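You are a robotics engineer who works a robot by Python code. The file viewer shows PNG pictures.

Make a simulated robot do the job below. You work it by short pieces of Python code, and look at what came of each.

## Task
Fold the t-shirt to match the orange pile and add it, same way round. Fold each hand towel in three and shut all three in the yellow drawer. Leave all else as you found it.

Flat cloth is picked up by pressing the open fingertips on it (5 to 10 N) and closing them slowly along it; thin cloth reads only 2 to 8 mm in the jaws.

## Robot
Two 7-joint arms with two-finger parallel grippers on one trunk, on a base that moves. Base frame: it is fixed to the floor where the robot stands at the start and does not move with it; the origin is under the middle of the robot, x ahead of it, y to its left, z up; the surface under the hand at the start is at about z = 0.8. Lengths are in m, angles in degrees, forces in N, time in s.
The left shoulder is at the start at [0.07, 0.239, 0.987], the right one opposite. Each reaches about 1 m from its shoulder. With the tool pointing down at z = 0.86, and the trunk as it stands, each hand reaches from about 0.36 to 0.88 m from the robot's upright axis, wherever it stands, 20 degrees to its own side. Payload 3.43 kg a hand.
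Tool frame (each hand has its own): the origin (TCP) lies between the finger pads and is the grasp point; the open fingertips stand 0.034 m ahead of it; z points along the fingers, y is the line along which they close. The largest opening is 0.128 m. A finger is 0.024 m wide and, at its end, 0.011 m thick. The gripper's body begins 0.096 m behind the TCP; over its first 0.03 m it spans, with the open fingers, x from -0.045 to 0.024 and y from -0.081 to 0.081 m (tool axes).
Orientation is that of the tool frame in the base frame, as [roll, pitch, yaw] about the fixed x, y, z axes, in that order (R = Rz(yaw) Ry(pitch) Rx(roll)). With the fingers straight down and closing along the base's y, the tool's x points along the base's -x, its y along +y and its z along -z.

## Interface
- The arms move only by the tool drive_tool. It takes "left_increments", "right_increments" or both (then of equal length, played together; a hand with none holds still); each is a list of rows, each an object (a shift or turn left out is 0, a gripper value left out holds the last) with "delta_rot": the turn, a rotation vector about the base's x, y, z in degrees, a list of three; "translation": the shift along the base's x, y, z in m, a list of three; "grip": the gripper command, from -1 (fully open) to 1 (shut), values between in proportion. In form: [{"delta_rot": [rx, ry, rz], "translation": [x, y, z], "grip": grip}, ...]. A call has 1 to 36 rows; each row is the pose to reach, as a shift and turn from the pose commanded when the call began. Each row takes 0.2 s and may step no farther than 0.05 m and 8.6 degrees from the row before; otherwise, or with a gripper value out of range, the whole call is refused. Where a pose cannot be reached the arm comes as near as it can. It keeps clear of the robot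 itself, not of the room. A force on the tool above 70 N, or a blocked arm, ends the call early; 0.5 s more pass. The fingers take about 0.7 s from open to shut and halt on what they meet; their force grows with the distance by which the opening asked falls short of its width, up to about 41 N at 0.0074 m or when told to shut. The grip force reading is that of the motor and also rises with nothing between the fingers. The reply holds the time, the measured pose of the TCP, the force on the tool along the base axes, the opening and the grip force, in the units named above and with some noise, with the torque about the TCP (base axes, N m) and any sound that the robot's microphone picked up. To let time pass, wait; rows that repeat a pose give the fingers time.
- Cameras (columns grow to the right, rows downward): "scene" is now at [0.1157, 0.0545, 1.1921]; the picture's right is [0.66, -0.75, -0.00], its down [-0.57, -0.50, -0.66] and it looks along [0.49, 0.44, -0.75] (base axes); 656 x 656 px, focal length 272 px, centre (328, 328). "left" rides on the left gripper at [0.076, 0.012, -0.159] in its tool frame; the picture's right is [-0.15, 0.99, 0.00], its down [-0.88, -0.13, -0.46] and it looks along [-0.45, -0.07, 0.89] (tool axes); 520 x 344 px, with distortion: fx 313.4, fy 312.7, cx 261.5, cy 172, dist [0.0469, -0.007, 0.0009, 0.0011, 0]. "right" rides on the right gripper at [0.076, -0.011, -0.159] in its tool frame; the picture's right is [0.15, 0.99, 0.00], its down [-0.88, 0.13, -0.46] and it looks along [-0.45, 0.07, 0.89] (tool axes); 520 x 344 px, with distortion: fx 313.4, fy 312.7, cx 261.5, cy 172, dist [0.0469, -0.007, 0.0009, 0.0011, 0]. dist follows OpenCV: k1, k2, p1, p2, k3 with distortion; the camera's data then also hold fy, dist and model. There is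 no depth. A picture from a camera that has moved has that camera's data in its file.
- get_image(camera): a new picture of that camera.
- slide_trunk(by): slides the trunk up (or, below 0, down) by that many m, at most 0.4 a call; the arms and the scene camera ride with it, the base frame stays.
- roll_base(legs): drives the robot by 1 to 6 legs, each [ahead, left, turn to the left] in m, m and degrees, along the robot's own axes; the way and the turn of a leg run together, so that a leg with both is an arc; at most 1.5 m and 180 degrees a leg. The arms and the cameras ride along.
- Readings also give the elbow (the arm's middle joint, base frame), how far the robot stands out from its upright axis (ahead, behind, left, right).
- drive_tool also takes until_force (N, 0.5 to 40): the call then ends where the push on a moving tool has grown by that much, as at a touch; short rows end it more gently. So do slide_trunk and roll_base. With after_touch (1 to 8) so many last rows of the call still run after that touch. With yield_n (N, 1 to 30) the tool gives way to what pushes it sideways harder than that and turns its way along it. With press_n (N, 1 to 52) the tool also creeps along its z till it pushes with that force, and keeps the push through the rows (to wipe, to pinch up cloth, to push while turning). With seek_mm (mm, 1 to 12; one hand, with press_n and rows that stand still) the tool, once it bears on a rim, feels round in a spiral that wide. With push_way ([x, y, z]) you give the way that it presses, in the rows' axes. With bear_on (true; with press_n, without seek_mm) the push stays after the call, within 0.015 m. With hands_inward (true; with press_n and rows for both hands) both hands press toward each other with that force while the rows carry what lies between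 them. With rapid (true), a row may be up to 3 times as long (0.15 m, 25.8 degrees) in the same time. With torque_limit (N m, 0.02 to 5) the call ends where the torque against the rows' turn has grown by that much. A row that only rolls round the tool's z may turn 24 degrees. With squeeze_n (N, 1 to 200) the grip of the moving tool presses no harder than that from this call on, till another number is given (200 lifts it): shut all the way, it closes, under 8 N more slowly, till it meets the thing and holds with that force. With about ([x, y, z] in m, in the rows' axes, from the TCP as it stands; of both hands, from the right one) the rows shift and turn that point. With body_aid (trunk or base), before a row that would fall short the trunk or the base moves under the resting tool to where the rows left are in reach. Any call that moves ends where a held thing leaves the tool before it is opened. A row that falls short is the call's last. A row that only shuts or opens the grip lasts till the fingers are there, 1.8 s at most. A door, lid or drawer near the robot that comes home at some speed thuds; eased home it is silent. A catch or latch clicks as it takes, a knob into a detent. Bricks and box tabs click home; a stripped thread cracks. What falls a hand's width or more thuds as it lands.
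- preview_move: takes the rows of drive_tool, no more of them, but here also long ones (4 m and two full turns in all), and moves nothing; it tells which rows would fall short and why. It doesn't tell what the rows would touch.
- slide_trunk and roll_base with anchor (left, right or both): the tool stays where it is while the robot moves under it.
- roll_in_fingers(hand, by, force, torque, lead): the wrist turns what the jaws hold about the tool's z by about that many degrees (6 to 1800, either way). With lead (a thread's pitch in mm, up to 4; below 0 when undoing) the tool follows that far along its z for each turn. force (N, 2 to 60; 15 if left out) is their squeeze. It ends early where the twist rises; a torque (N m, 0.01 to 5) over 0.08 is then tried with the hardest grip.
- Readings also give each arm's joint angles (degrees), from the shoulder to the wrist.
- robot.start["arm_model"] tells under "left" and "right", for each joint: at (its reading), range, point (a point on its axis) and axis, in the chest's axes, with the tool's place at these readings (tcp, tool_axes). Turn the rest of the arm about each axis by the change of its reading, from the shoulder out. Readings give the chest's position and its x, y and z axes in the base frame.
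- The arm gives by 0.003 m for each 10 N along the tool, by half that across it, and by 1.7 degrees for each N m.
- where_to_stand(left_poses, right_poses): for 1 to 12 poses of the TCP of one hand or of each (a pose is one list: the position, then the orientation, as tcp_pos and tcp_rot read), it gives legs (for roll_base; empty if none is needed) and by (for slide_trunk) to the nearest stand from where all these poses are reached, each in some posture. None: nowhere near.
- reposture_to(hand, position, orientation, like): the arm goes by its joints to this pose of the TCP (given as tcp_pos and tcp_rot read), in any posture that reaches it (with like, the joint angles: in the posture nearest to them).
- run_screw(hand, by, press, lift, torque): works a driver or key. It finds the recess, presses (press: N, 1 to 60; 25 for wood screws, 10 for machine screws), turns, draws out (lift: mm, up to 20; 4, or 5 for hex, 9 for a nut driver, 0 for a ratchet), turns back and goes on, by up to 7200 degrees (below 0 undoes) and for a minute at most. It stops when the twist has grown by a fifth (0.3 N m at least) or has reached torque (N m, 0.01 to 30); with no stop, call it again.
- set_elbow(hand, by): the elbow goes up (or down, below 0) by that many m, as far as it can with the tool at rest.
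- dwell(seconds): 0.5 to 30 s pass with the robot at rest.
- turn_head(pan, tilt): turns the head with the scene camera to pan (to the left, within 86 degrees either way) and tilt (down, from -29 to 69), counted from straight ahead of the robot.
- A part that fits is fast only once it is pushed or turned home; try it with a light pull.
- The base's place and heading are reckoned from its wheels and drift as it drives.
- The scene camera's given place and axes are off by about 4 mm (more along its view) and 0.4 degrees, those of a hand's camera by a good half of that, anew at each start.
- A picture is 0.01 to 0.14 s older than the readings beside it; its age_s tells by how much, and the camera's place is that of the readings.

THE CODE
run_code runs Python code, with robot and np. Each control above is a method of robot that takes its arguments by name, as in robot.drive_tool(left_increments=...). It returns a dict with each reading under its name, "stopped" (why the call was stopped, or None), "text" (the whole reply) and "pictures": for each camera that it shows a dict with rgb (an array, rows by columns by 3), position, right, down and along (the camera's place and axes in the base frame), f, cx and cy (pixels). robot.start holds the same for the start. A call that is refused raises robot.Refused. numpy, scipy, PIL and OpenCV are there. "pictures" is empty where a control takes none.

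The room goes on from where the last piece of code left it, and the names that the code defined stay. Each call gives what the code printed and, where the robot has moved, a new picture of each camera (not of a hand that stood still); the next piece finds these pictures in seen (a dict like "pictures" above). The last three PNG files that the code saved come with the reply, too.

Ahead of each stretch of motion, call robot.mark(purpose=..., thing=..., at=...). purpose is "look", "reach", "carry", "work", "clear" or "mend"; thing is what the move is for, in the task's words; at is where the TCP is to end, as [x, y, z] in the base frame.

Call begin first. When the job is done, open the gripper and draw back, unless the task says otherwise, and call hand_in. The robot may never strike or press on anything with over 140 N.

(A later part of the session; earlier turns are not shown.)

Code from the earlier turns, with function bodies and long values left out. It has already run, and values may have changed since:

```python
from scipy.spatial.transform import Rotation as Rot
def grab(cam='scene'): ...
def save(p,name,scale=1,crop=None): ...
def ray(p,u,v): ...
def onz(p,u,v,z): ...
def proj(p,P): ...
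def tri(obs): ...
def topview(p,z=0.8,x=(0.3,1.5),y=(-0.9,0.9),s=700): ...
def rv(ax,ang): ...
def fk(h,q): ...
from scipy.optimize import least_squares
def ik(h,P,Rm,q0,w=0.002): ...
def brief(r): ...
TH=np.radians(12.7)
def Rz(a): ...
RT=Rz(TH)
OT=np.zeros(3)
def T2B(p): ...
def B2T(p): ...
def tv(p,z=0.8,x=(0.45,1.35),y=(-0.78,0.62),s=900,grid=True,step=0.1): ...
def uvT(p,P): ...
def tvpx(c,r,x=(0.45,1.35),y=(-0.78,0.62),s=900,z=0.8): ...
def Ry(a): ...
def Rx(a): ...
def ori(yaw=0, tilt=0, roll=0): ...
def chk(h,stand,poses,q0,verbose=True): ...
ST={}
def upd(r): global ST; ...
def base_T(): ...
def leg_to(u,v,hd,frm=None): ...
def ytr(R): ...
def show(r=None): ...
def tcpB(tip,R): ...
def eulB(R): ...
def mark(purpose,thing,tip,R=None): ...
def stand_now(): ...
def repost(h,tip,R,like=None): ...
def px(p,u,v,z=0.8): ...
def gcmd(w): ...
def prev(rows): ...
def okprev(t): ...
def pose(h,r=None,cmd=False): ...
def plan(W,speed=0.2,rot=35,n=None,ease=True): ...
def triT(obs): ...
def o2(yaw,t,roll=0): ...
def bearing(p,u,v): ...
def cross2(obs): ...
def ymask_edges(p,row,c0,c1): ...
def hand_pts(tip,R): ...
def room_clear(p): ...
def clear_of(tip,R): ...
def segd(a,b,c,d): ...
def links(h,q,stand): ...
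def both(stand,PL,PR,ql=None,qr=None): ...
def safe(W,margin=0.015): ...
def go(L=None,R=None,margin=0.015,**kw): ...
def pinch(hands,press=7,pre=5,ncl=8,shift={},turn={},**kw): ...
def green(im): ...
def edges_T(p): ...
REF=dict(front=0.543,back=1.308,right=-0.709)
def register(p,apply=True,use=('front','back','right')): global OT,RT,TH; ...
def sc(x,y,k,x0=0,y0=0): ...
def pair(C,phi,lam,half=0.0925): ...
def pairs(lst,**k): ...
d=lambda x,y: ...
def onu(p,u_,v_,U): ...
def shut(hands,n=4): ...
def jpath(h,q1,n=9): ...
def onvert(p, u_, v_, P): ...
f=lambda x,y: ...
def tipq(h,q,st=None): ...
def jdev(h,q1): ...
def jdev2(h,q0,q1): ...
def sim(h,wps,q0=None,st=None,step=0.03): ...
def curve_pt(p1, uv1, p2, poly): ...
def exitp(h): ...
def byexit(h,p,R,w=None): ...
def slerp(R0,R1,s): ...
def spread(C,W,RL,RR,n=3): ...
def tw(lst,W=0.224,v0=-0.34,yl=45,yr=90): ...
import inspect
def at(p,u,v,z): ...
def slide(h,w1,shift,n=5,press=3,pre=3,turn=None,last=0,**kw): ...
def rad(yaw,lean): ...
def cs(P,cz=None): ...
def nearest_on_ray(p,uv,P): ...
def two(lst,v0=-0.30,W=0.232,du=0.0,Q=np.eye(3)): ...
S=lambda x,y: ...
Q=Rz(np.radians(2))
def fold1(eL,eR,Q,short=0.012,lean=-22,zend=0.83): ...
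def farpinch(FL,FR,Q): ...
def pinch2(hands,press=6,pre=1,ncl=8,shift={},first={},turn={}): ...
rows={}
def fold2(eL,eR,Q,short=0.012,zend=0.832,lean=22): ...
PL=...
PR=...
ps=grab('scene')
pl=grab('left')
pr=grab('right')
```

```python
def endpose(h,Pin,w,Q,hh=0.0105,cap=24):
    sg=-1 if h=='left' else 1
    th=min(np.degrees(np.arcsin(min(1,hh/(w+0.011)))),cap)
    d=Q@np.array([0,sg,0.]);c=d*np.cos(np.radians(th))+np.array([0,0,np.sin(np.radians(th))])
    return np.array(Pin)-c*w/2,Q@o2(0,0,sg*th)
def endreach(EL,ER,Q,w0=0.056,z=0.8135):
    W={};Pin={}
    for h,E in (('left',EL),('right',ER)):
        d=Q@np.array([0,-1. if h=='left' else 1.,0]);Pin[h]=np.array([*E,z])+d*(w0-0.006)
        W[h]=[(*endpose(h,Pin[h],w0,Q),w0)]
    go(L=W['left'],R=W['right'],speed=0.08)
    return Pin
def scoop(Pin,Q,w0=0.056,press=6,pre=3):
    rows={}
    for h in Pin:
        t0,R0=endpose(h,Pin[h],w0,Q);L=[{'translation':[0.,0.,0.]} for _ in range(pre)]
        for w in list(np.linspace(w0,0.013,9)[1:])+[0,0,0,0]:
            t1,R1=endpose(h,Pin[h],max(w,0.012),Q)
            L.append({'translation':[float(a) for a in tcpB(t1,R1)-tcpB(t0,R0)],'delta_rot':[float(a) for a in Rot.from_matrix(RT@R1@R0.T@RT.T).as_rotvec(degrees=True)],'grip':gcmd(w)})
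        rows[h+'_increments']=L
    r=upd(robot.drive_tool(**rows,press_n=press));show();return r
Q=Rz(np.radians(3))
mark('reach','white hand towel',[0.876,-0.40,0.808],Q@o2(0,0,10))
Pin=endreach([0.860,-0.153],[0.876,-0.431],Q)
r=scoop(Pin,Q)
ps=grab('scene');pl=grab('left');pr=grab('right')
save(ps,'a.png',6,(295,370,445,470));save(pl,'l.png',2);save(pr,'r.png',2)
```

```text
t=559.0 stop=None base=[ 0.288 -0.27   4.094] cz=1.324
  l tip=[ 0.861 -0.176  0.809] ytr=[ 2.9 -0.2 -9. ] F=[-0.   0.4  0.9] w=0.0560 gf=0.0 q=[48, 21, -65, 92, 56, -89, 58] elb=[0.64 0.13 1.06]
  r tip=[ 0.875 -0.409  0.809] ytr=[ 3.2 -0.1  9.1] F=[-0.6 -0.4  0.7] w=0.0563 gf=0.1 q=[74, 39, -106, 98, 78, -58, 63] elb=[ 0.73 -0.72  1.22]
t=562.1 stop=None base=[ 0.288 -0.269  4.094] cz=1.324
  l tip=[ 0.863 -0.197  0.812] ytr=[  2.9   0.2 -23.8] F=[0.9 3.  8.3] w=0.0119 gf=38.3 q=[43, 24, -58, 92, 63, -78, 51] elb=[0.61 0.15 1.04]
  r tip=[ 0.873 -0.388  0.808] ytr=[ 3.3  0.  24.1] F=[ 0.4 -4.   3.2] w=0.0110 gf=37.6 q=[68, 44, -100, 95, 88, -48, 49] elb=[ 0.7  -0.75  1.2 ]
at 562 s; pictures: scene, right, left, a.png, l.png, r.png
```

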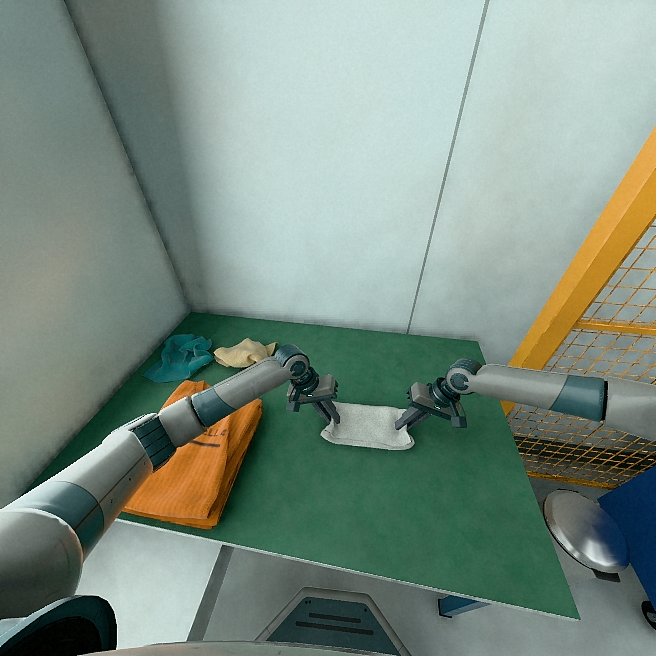

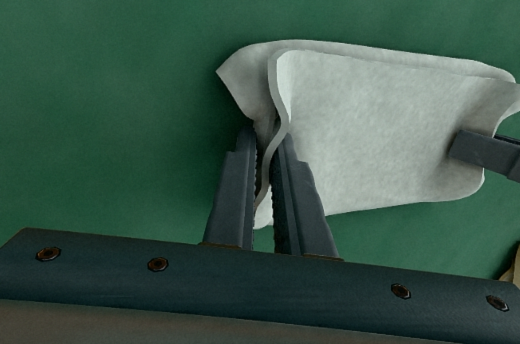

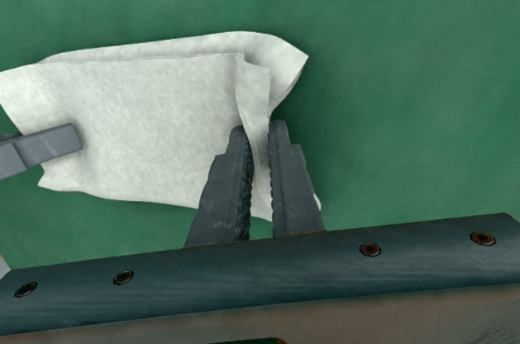

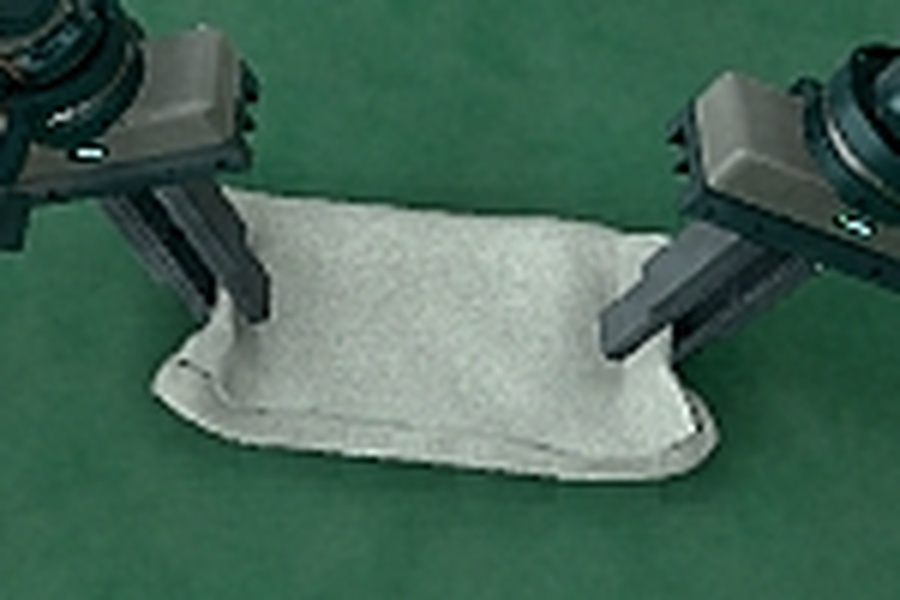

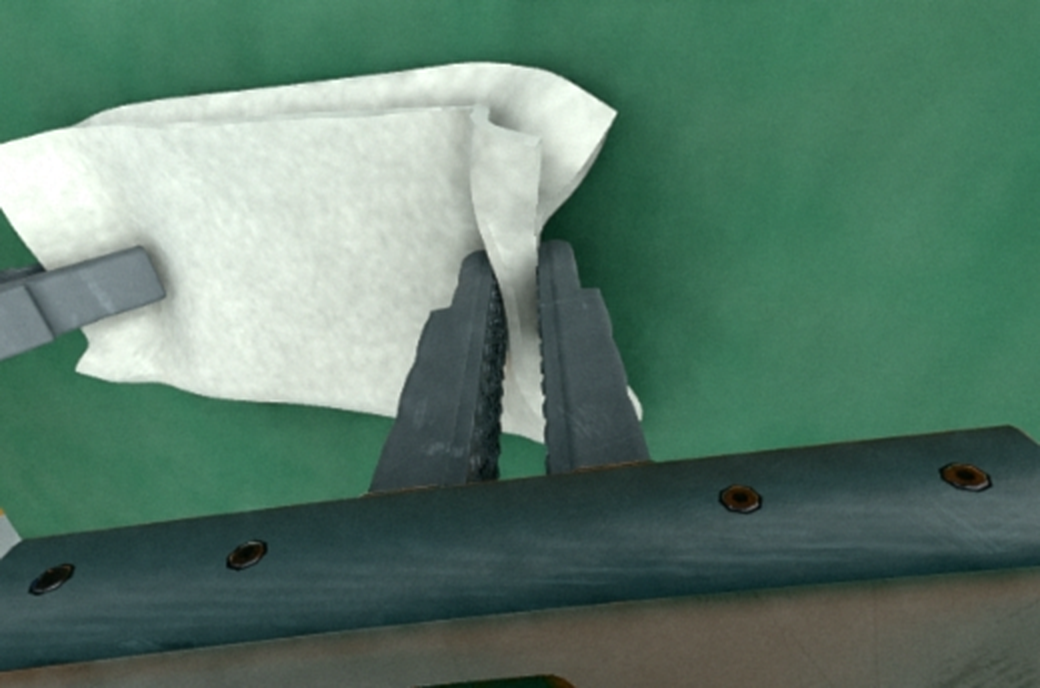

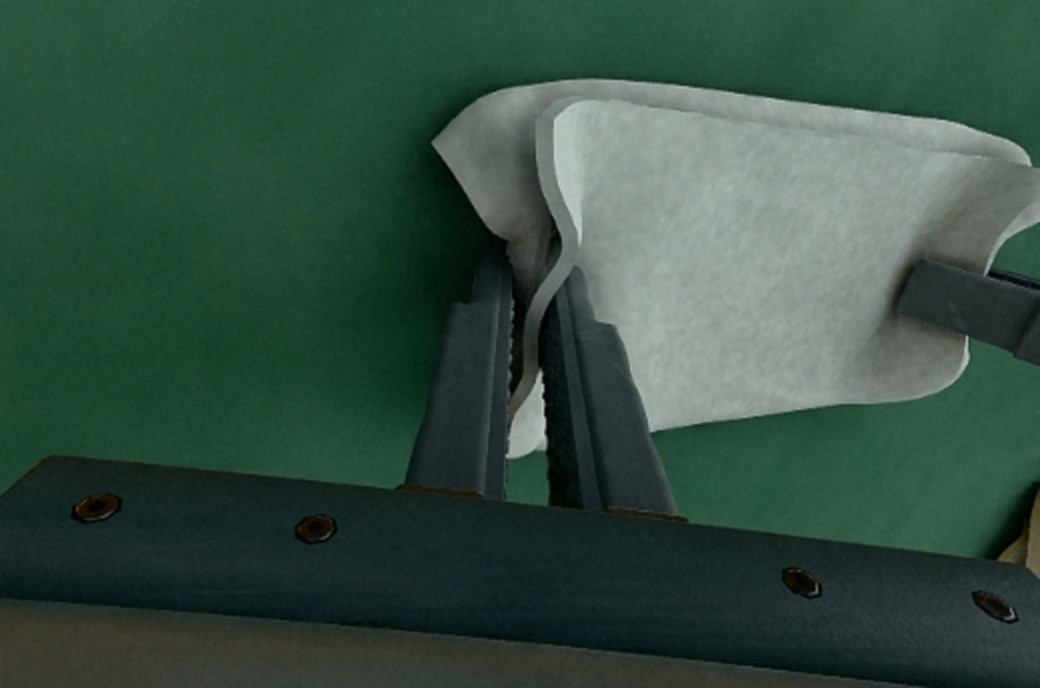

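```python
def pk(lst):
    PL=[];PR=[]
    for C,phi,s,lam,*w in lst:
        Q_=Rz(np.radians(phi));d=Q_@np.array([0,s/2,0]);w=w[0] if w else None
        PL.append((np.array(C)+d,Q_@o2(0,0,-lam),w));PR.append((np.array(C)-d,Q_@o2(0,0,lam),w))
    return PL,PR
LL,LR=pk([([0.866,-0.292,0.85],3,0.182,24),([0.85,-0.29,0.975],3,0.172,24)])
qL=sim('left',LL);qR=sim('right',LR)
st=stand_now()
for H in (55,66,78):
    s=(st[0],st[1],H,st[3]);dH=H-st[2];C=np.array([st[0],st[1],0])+Rz(np.radians(dH))@(np.array([0.85,-0.29,0.975])-[st[0],st[1],0]);print('H',H,np.round(C,3))
    for U in (0.46,0.30):
        PL,PR=pk([([(C[0]+U)/2,0.23,0.97],dH/2,0.172,24),([U,0.24,0.90],0,0.172,22),([U,0.24,0.71],0,0.176,16),([U,0.24,0.665],0,0.195,14)])
        sim('left',PL,qL,s);sim('right',PR,qR,s)
```

```text
l [ 0.86 -0.2   0.85] [ 45  25 -57  95  65 -81  53] err 0.000 elb [0.62 0.15 1.05] max v 0.15
   l [ 0.85 -0.2   0.98] [ 53  26 -53 106  72 -92  64] err 0.000 elb [0.65 0.16 1.1 ] max v 0.16
   r [ 0.87 -0.38  0.85] [ 72  44 -99  98  89 -51  51] err 0.000 elb [ 0.7  -0.76  1.22] max v -0.76
   r [ 0.85 -0.38  0.98] [ 82  48 -96 109  93 -60  60] err 0.000 elb [ 0.7  -0.78  1.28] max v -0.76
H 55 [0.658 0.154 0.975]
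   l [0.52 0.31 0.97] [ 58  31 -53  86  84 -99  18] err 0.000 elb [0.16 0.31 1.14] max v 0.31
   l [0.46 0.33 0.9 ] [  56   33  -58   80   82 -102  -13] err 0.000 elb [0.15 0.3  1.13] max v 0.31
   l [0.46 0.33 0.71] [ 47  26 -64  65  69 -83 -24] err 0.000 elb [0.17 0.26 1.06] max v 0.30
   l [0.46 0.34 0.66] [ 46  23 -65  56  67 -78 -28] err 0.000 elb [0.19 0.25 1.05] max v 0.25
   r [0.6  0.15 0.97] [ 78  32 -94 122  63 -66 123] err 0.000 elb [ 0.9  -0.16  1.25] max v -0.16
   r [0.46 0.15 0.9 ] [ 66  10 -96 120  43 -88 166] err 0.000 elb [ 0.78 -0.06  1.15] max v -0.06
   r [0.46 0.15 0.71] [  53    8 -105   97   36  -71  158] err 0.000 elb [ 0.74 -0.09  1.06] max v -0.06
   r [0.46 0.14 0.66] [  50    7 -107   90   35  -67  156] err 0.000 elb [ 0.72 -0.1   1.04] max v -0.09
   l [0.44 0.31 0.97] [ 53  41 -50  96  88 -99  18] err 0.000 elb [0.08 0.31 1.14] max v 0.31
   l [0.3  0.33 0.9 ] [  46   52  -53   97   86 -100  -17] err 0.000 elb [-0.01  0.29  1.14] max v 0.30
   l [0.3  0.33 0.71] [ 36  45 -59  82  70 -82 -26] err 0.000 elb [0.02 0.25 1.07] max v 0.28
   l [0.3  0.34 0.66] [ 35  42 -60  75  67 -77 -30] err 0.000 elb [0.03 0.24 1.06] max v 0.25
   r [0.52 0.15 0.97] [ 77  23 -94 124  58 -72 134] err 0.000 elb [ 0.86 -0.11  1.23] max v -0.11
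   r [0.3  0.15 0.9 ] [  56  -11  -95  111   37 -100  170] err 0.000 elb [ 0.63 -0.01  1.09] max v -0.00
   r [0.3  0.15 0.71] [  45  -10 -105   88   31  -79  163] err 0.000 elb [ 0.61 -0.06  1.03] max v -0.02
   r [0.3  0.14 0.66] [  42  -10 -107   81   31  -74  161] err 0.000 elb [ 0.59 -0.07  1.01] max v -0.06
H 66 [0.571 0.217 0.975]
   l [0.47 0.3  0.97] [ 60  23 -56  85  83 -99  19] err 0.000 elb [0.11 0.27 1.14] max v 0.27
   l [0.46 0.33 0.9 ] [  62   17  -64   68   80 -102  -20] err 0.000 elb [0.16 0.27 1.14] max v 0.27
   l [0.46 0.33 0.71] [ 53  11 -70  49  69 -83 -32] err 0.000 elb [0.19 0.22 1.08] max v 0.27
   l [0.46 0.34 0.66] [ 52   6 -71  38  67 -77 -38] err 0.000 elb [0.22 0.21 1.07] max v 0.22
   r [0.56 0.16 0.97] [ 77  42 -94 130  60 -67 127] err 0.000 elb [ 0.91 -0.11  1.24] max v -0.11
   r [0.46 0.15 0.9 ] [ 61  20 -92 127  40 -93 170] err 0.000 elb [ 0.79 -0.02  1.13] max v -0.02
   r [0.46 0.15 0.71] [  50   18 -100  104   31  -74  163] err 0.000 elb [ 0.76 -0.06  1.05] max v -0.03
   r [0.46 0.14 0.66] [  47   17 -101   97   31  -70  161] err 0.000 elb [ 0.74 -0.07  1.04] max v -0.07
   l [0.39 0.3  0.97] [  56   33  -53   94   86 -100   18] err 0.000 elb [0.03 0.27 1.13] max v 0.27
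   l [0.3  0.33 0.9 ] [  55   37  -59   87   83 -104  -21] err 0.000 elb [0.01 0.26 1.13] max v 0.27
   l [0.3  0.33 0.71] [ 44  31 -65  72  68 -85 -31] err 0.000 elb [0.03 0.22 1.06] max v 0.26
   l [0.3  0.34 0.66] [ 43  28 -66  65  66 -80 -35] err 0.000 elb [0.05 0.21 1.05] max v 0.22
   r [0.48 0.16 0.97] [ 75  30 -93 131  55 -74 139] err 0.000 elb [ 0.86 -0.04  1.22] max v -0.04
   r [0.3  0.15 0.9 ] [  50   -2  -87  117   31 -108  170] err 0.000 elb [0.62 0.01 1.05] max v 0.03
   r [0.3  0.15 0.71] [ 40   0 -96  94  25 -85 164] err 0.000 elb [ 0.62 -0.04  1.  ] max v 0.00
   r [0.3  0.14 0.66] [ 38  -1 -97  88  25 -80 162] err 0.000 elb [ 0.61 -0.05  0.99] max v -0.05
H 78 [0.463 0.265 0.975]
   l [0.41 0.3  0.97] [  61   16  -59   83   82 -100   19] err 0.000 elb [0.05 0.23 1.14] max v 0.23
   l [0.46 0.33 0.9 ] [  67   -1  -70   49   78 -101  -30] err 0.000 elb [0.19 0.23 1.17] max v 0.23
   l [0.46 0.33 0.71] [ 59 -16 -75  11  71 -78 -52] err 0.001 elb [0.28 0.16 1.12] max v 0.22
   l [0.46 0.34 0.66] [ 56 -16 -76  10  70 -70 -53] err 0.010 elb [0.28 0.15 1.11] max v 0.15
   r [0.51 0.16 0.97] [ 75  50 -94 138  56 -69 133] err 0.000 elb [ 0.9  -0.04  1.24] max v -0.02
   r [0.46 0.15 0.9 ] [  50   31  -81  135   35 -102  170] err 0.000 elb [ 0.79 -0.    1.08] max v 0.02
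   r [0.46 0.15 0.71] [ 39  30 -88 111  25 -80 163] err 0.000 elb [ 0.77 -0.05  1.03] max v -0.01
   r [0.46 0.14 0.66] [ 37  28 -89 105  25 -75 162] err 0.000 elb [ 0.76 -0.06  1.01] max v -0.05
   l [0.33 0.3  0.97] [  58   26  -56   91   85 -101   17] err 0.000 elb [-0.02  0.22  1.13] max v 0.22
   l [0.3  0.33 0.9 ] [  61   20  -66   74   80 -105  -27] err 0.000 elb [0.03 0.23 1.14] max v 0.23
   l [0.3  0.33 0.71] [ 51  15 -72  58  68 -86 -38] err 0.000 elb [0.06 0.19 1.07] max v 0.22
   l [0.3  0.34 0.66] [ 50  12 -73  49  66 -80 -43] err 0.000 elb [0.08 0.18 1.06] max v 0.19
   r [0.43 0.16 0.97] [ 73  37 -93 138  52 -76 144] err 0.000 elb [0.84 0.04 1.22] max v 0.04
   r [0.3  0.15 0.9 ] [  43    7  -79  124   27 -113  170] err 0.003 elb [0.62 0.03 1.02] max v 0.08
   r [0.3  0.15 0.71] [ 35   9 -86 101  20 -90 166] err 0.000 elb [ 0.62 -0.02  0.97] max v 0.03
   r [0.3  0.14 0.66] [ 32   9 -87  95  20 -84 164] err 0.000 elb [ 0.62 -0.03  0.96] max v -0.03
at 562 s; pictures: none, as the robot has not moved
```

```python
LL,LR=pk([([0.866,-0.292,0.85],3,0.184,24),([0.84,-0.29,0.99],3,0.172,24)])
mark('carry','white hand towel',[0.46,0.143,0.665],o2(0,0,14))
r=go(L=LL,R=LR,speed=0.12)
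ps=grab('scene');pl=grab('left');pr=grab('right')
save(ps,'a.png',5,(285,310,465,450));save(pl,'l.png',1.5);save(pr,'r.png',1.5)
```

```text
t=564.4 stop=None base=[ 0.288 -0.27   4.094] cz=1.323
  l tip=[ 0.835 -0.204  0.989] ytr=[  3.1  -0.5 -24.1] F=[-0.1  0.3 -0.6] w=0.0113 gf=35.6 q=[53, 26, -52, 110, 73, -95, 67] elb=[0.65 0.16 1.1 ]
  r tip=[ 0.845 -0.376  0.99 ] ytr=[ 2.8  0.1 23.9] F=[-0.1 -0.4 -1.2] w=0.0104 gf=35.3 q=[83, 50, -94, 114, 92, -61, 63] elb=[ 0.7  -0.78  1.28]
at 565 s; pictures: scene, right, left, a.png, l.png, r.png
```

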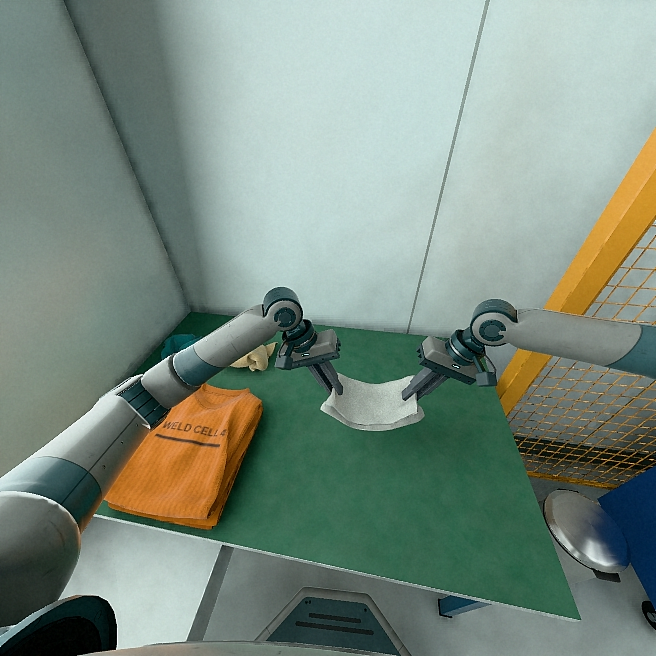

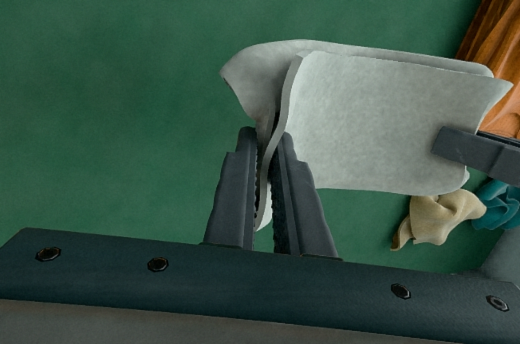

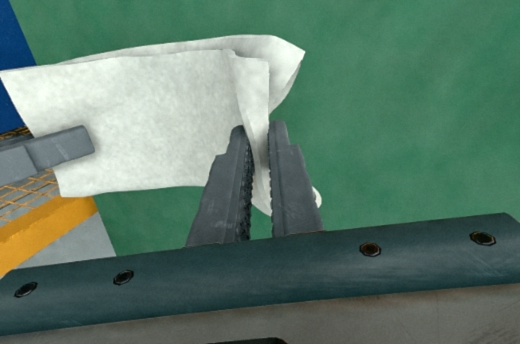

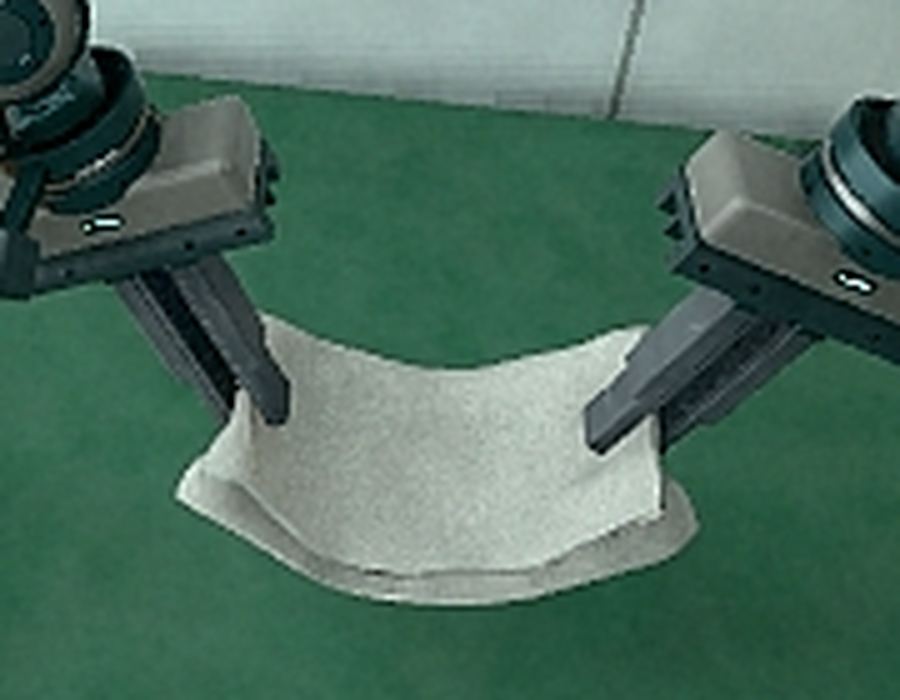

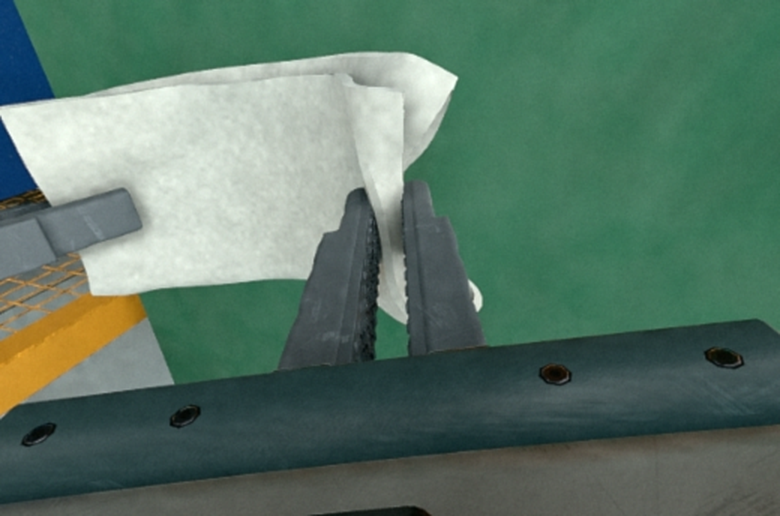

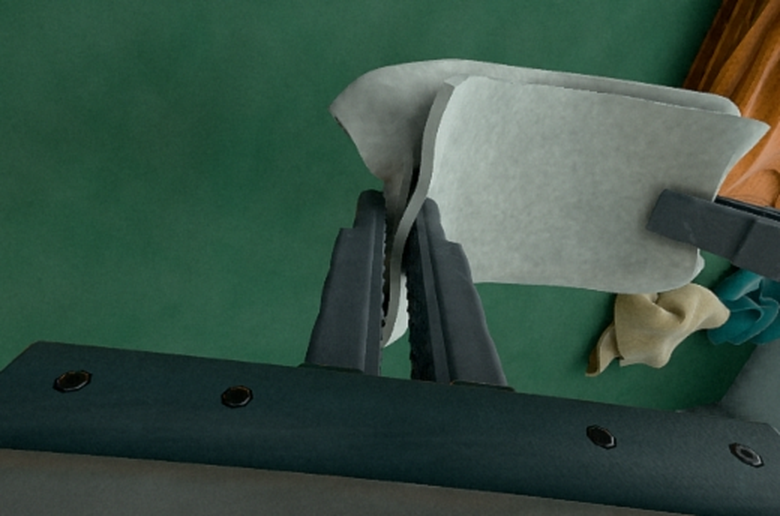

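```python
r=upd(robot.roll_base(legs=[[0,0,51]]));show()
ps=grab('scene')
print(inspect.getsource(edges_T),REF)
register(ps,apply=False)
save(ps,'a.png',1.5);save(tv(ps,0.80,(0.1,1.35),(-0.4,0.6),800),'b.png');save(tv(ps,0.647,(0.1,0.7),(-0.05,0.55),1400,step=0.05),'c.png')
```

```text
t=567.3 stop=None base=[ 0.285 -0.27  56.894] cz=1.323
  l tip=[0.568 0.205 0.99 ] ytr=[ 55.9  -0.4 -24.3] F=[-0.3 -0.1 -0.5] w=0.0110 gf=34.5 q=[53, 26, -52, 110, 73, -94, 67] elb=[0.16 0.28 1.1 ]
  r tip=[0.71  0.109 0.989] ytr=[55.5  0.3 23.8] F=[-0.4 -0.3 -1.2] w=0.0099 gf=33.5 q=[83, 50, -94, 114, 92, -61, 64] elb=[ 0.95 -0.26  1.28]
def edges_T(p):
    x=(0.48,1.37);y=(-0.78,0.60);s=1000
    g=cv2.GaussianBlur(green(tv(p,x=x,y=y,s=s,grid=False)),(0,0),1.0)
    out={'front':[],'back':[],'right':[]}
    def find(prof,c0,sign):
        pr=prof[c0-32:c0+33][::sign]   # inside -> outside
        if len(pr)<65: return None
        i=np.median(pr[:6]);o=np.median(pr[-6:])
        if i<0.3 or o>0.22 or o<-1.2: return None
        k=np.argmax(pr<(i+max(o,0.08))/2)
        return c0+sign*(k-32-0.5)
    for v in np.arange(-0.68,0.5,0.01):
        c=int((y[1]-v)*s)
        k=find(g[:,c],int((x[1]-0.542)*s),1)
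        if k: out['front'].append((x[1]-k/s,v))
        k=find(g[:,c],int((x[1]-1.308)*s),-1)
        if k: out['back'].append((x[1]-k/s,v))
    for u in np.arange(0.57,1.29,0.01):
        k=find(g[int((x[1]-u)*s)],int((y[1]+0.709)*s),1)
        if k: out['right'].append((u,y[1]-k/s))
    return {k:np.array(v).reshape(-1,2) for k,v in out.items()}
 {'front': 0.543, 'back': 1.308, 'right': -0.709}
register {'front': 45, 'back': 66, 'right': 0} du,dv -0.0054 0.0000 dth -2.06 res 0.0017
at 567 s; pictures: scene, right, left, a.png, b.png, c.png
```

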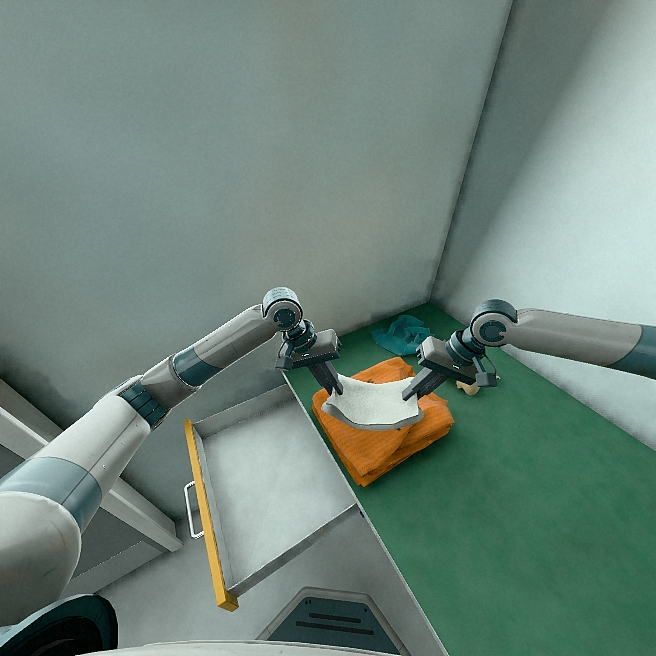

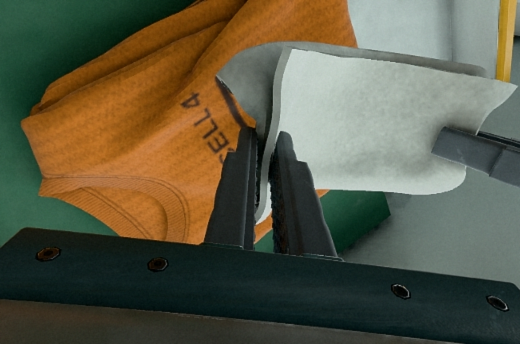

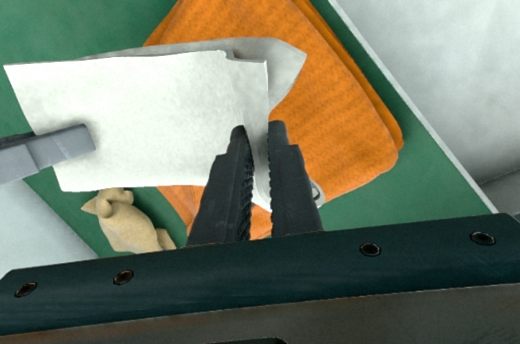

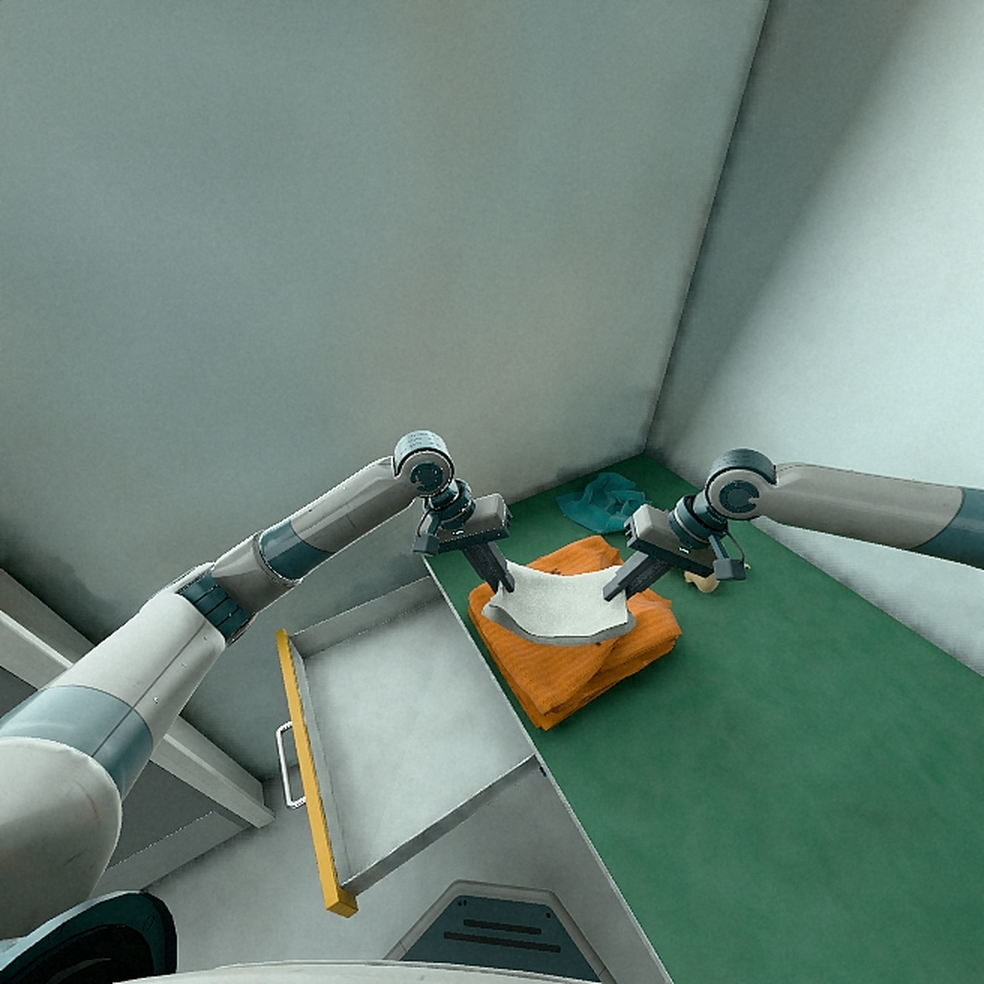

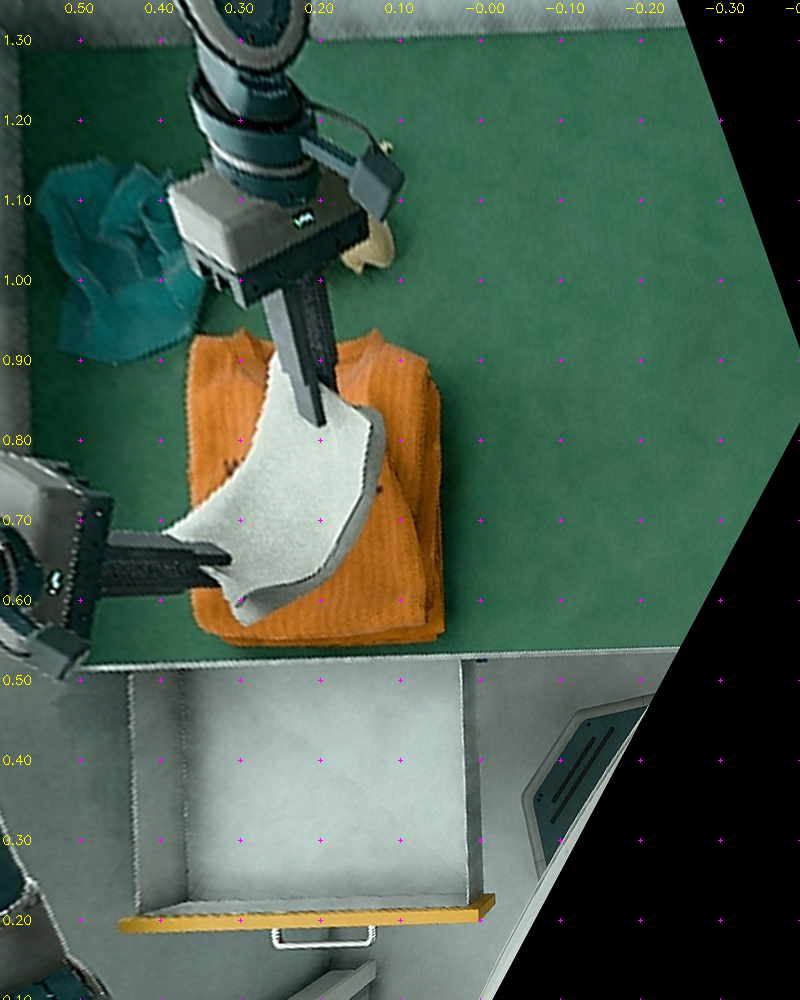

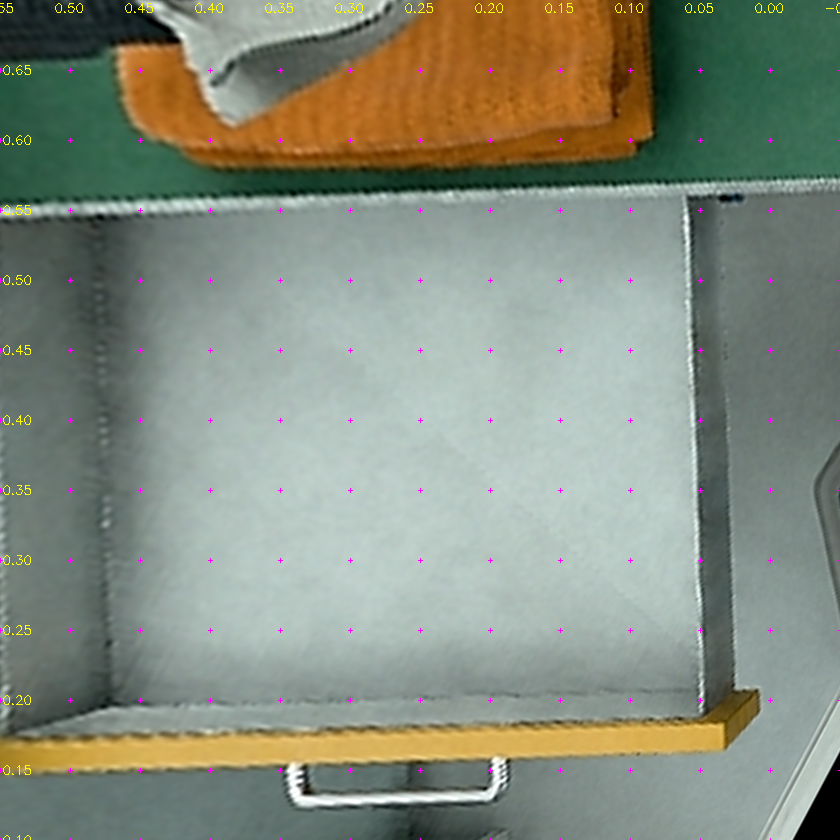

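```python
def register2(p,use=('front','back','right')):
    global TH,RT,OT
    for it in range(2):
        E=edges_T(p);c=np.array(base_T()[:2])
        def f(x):
            r_=[]
            for k in use:
                if len(E[k])==0: continue
                P=(E[k]-c)@Rz(x[2])[:2,:2].T+c+x[:2];r_+=list(P[:,1 if k=='right' else 0]-REF[k])
            return np.r_[r_,x[:2]*0.3]
        s=least_squares(f,np.zeros(3),loss='cauchy',f_scale=0.003);x=s.x
        print('register',{k:len(v) for k,v in E.items()},'du,dv %.4f %.4f dth %.2f'%(x[0],x[1],np.degrees(x[2])),'res %.4f'%np.median(np.abs(s.fun)))
        cB=T2B([c[0],c[1],0]);TH=TH-x[2];RT=Rz(TH);OT=cB-RT@np.array([c[0]+x[0],c[1]+x[1],0])
register2(ps);show()
save(tv(ps,0.684,(0.1,0.7),(-0.05,0.55),1400,step=0.05),'b.png');save(tv(ps,0.745,(0.1,0.7),(-0.05,0.55),1400,step=0.05),'c.png')
```

```text
register {'front': 45, 'back': 66, 'right': 0} du,dv -0.0075 0.0000 dth -2.06 res 0.0018
register {'front': 47, 'back': 64, 'right': 0} du,dv -0.0002 0.0000 dth -0.05 res 0.0018
t=567.3 stop=None base=[ 0.277 -0.27  54.782] cz=1.323
  l tip=[0.577 0.195 0.99 ] ytr=[ 53.8  -0.4 -24.3] F=[-0.3 -0.1 -0.5] w=0.0110 gf=34.5 q=[53, 26, -52, 110, 73, -94, 67] elb=[0.18 0.29 1.1 ]
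  r tip=[0.716 0.093 0.989] ytr=[53.4  0.3 23.8] F=[-0.4 -0.3 -1.2] w=0.0099 gf=33.5 q=[83, 50, -94, 114, 92, -61, 64] elb=[ 0.94 -0.28  1.28]
at 567 s; pictures: b.png, c.png
```

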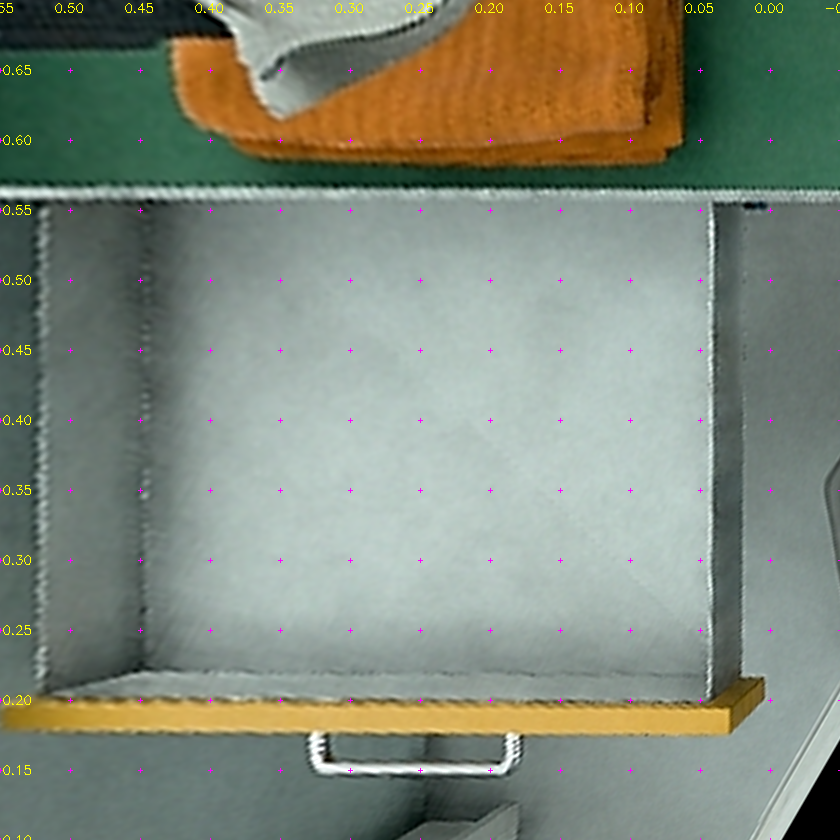

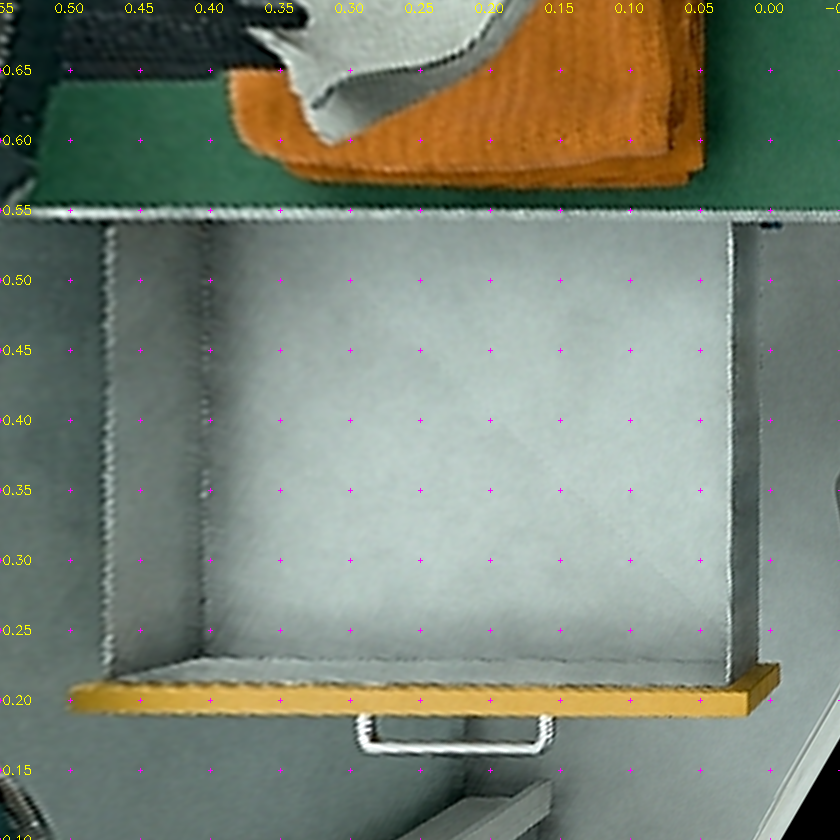

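```python
PL,PR=pk([([0.55,0.2,0.99],28,0.172,24),([0.462,0.245,0.94],3,0.172,22),([0.46,0.25,0.82],0,0.172,19),([0.46,0.25,0.715],0,0.176,15),([0.46,0.25,0.669],0,0.194,13)])
sim('left',PL);sim('right',PR)
print([round(float(clear_of(a[0],a[1])[0]),3) for a in PL+PR])
mark('carry','white hand towel',*PR[-1][:2])
r=go(L=PL,R=PR,speed=[0.15,0.15,0.15,0.12,0.07],rot=30)
ps=grab('scene');pl=grab('left');pr=grab('right')
save(ps,'a.png',4,(160,350,400,600));save(pl,'l.png',1.5);save(pr,'r.png',1.5)
```

```text
l [0.51 0.28 0.99] [  57   32  -51   95   85 -100   27] err 0.000 elb [0.14 0.31 1.14] max v 0.31
   l [0.46 0.33 0.94] [  58   33  -56   82   84 -105   -8] err 0.000 elb [0.14 0.31 1.14] max v 0.31
   l [0.46 0.34 0.82] [ 52  29 -61  73  75 -95 -19] err 0.000 elb [0.15 0.29 1.1 ] max v 0.31
   l [0.46 0.34 0.72] [ 48  25 -64  63  68 -84 -24] err 0.000 elb [0.17 0.26 1.07] max v 0.28
   l [0.46 0.35 0.67] [ 46  22 -65  54  66 -78 -29] err 0.000 elb [0.19 0.25 1.05] max v 0.26
   r [0.59 0.12 0.99] [ 80  36 -93 126  66 -67 121] err 0.000 elb [ 0.9  -0.19  1.26] max v -0.19
   r [0.47 0.16 0.94] [ 71  12 -94 122  49 -86 162] err 0.000 elb [ 0.79 -0.06  1.18] max v -0.06
   r [0.46 0.16 0.82] [  62   10 -101  110   41  -79  161] err 0.000 elb [ 0.76 -0.07  1.12] max v -0.06
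   r [0.46 0.16 0.72] [  55    7 -105   95   39  -70  156] err 0.000 elb [ 0.73 -0.08  1.07] max v -0.08
   r [0.46 0.15 0.67] [  52    6 -106   89   39  -66  153] err 0.000 elb [ 0.72 -0.09  1.05] max v -0.09
[0.09, 0.031, 0.039, 0.049, 0.031, 0.273, 0.233, 0.128, 0.049, 0.031]
t=572.6 stop=None base=[ 0.277 -0.27  54.682] cz=1.323
  l tip=[0.459 0.348 0.671] ytr=[ -0.    0.4 -13.2] F=[0.1 0.2 6.4] w=0.0110 gf=34.2 q=[46, 24, -65, 58, 66, -78, -27] elb=[0.18 0.25 1.05]
  r tip=[0.458 0.153 0.67 ] ytr=[ 0.1  0.1 13. ] F=[-0.6 -0.5  1.5] w=0.0096 gf=31.7 q=[46, 8, -98, 90, 34, -72, 148] elb=[ 0.71 -0.11  1.02]
at 573 s; pictures: scene, right, left, a.png, l.png, r.png
```

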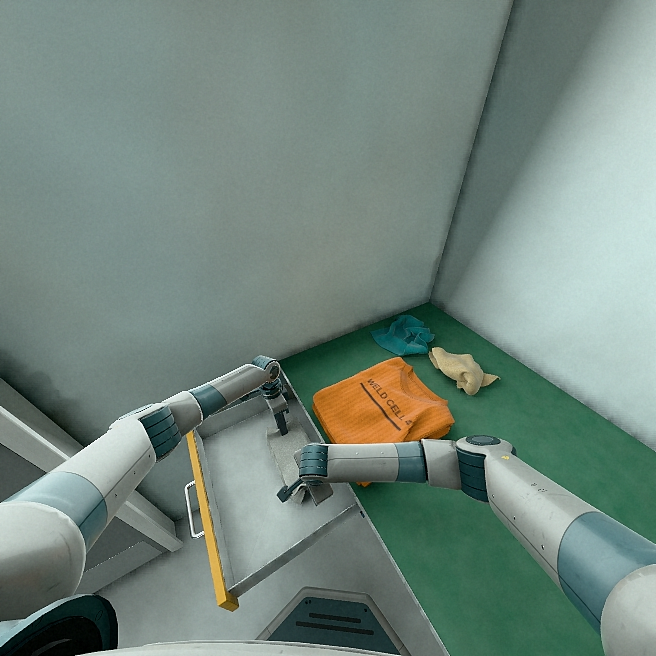

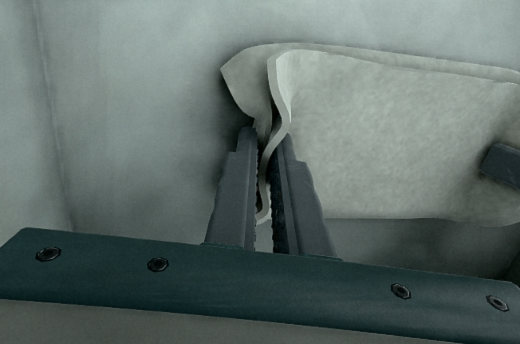

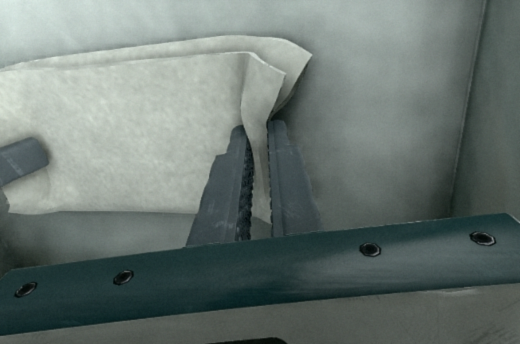

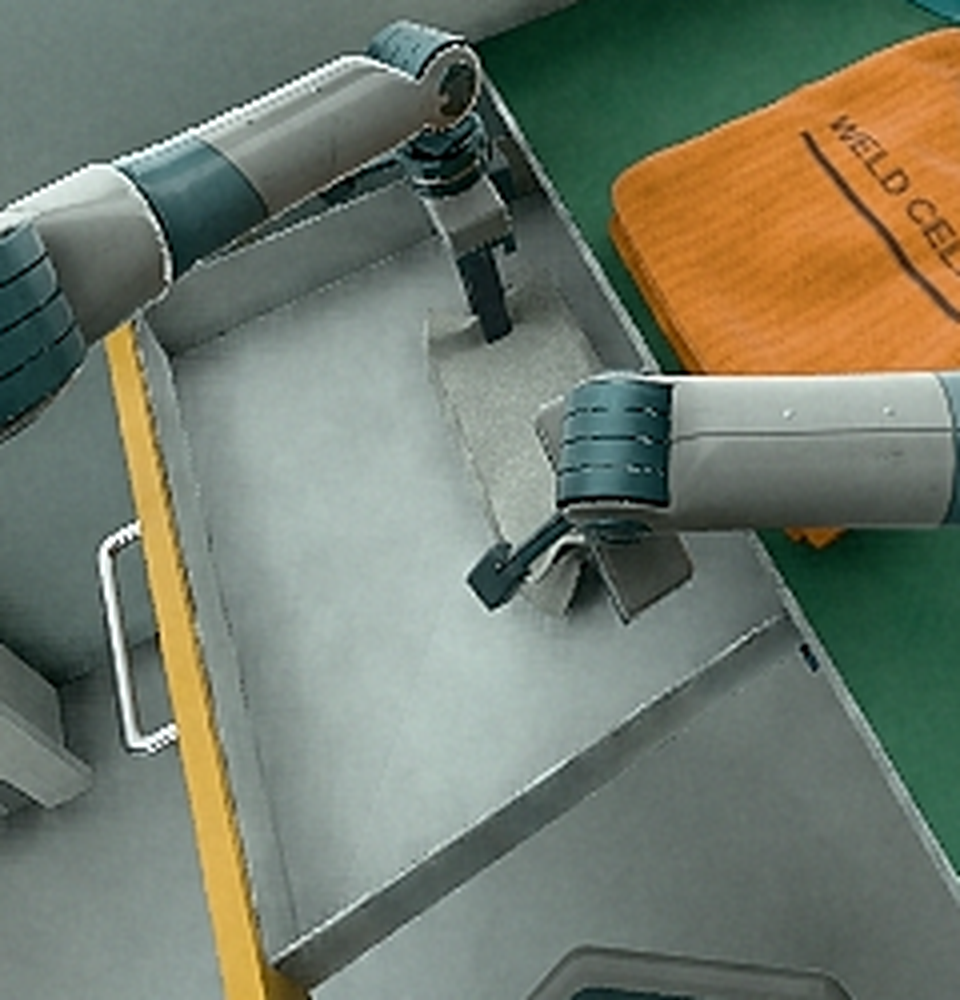

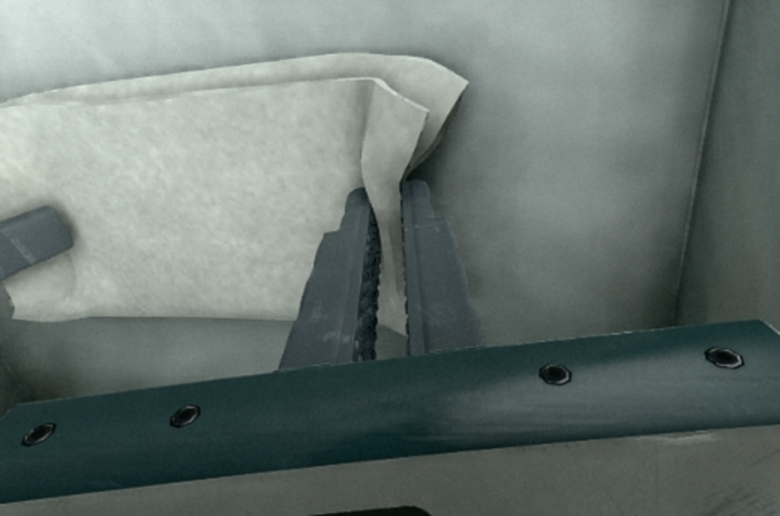

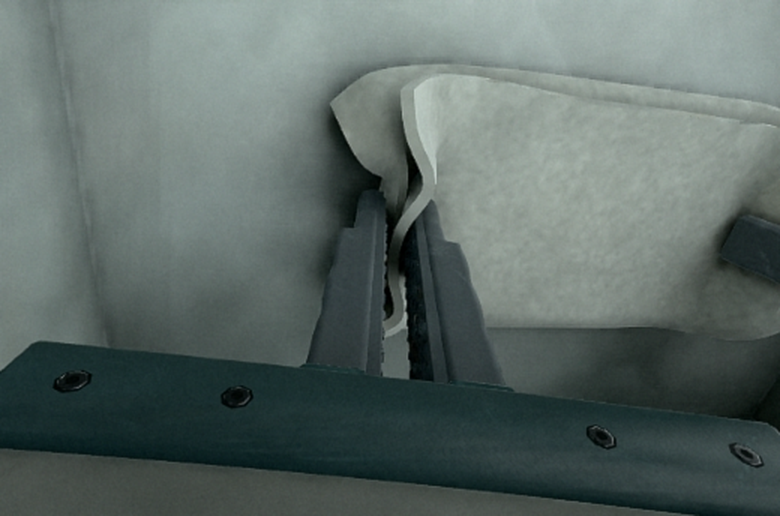

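```python
PL,PR=pk([([0.459,0.25,0.673],0,0.205,11,0.025),([0.459,0.25,0.675],0,0.24,6,0.056),([0.457,0.25,0.72],0,0.25,5,0.056),([0.45,0.24,0.88],0,0.24,8,0.056)])
print([round(float(clear_of(a[0],a[1])[0]),3) for a in PL+PR])
mark('clear','white hand towel',*PR[-1][:2])
r=go(L=PL,R=PR,speed=[0.03,0.04,0.1,0.18])
ps=grab('scene');pl=grab('left');pr=grab('right')
save(tv(ps,0.665,(0.18,0.62),(0.0,0.5),1600,step=0.05),'a.png');save(tv(pl,0.665,(0.3,0.62),(0.03,0.47),2000,step=0.05),'l.png');save(ps,'b.png',7,(365,305,510,405))
```

```text
[0.034, 0.036, 0.044, 0.051, 0.034, 0.036, 0.063, 0.203]
t=576.6 stop=None base=[ 0.277 -0.27  54.682] cz=1.324
  l tip=[0.451 0.36  0.879] ytr=[ 0.3 -0.6 -8. ] F=[ 0.1 -0.4 -0.4] w=0.0557 gf=0.0 q=[57, 35, -63, 88, 70, -97, -8] elb=[0.12 0.31 1.13]
  r tip=[0.451 0.12  0.88 ] ytr=[0.1 0.1 7.8] F=[-0.8 -0.5 -0.6] w=0.0557 gf=0.0 q=[60, 8, -89, 116, 54, -97, 159] elb=[ 0.75 -0.06  1.11]
at 577 s; pictures: scene, right, left, a.png, l.png, b.png
```

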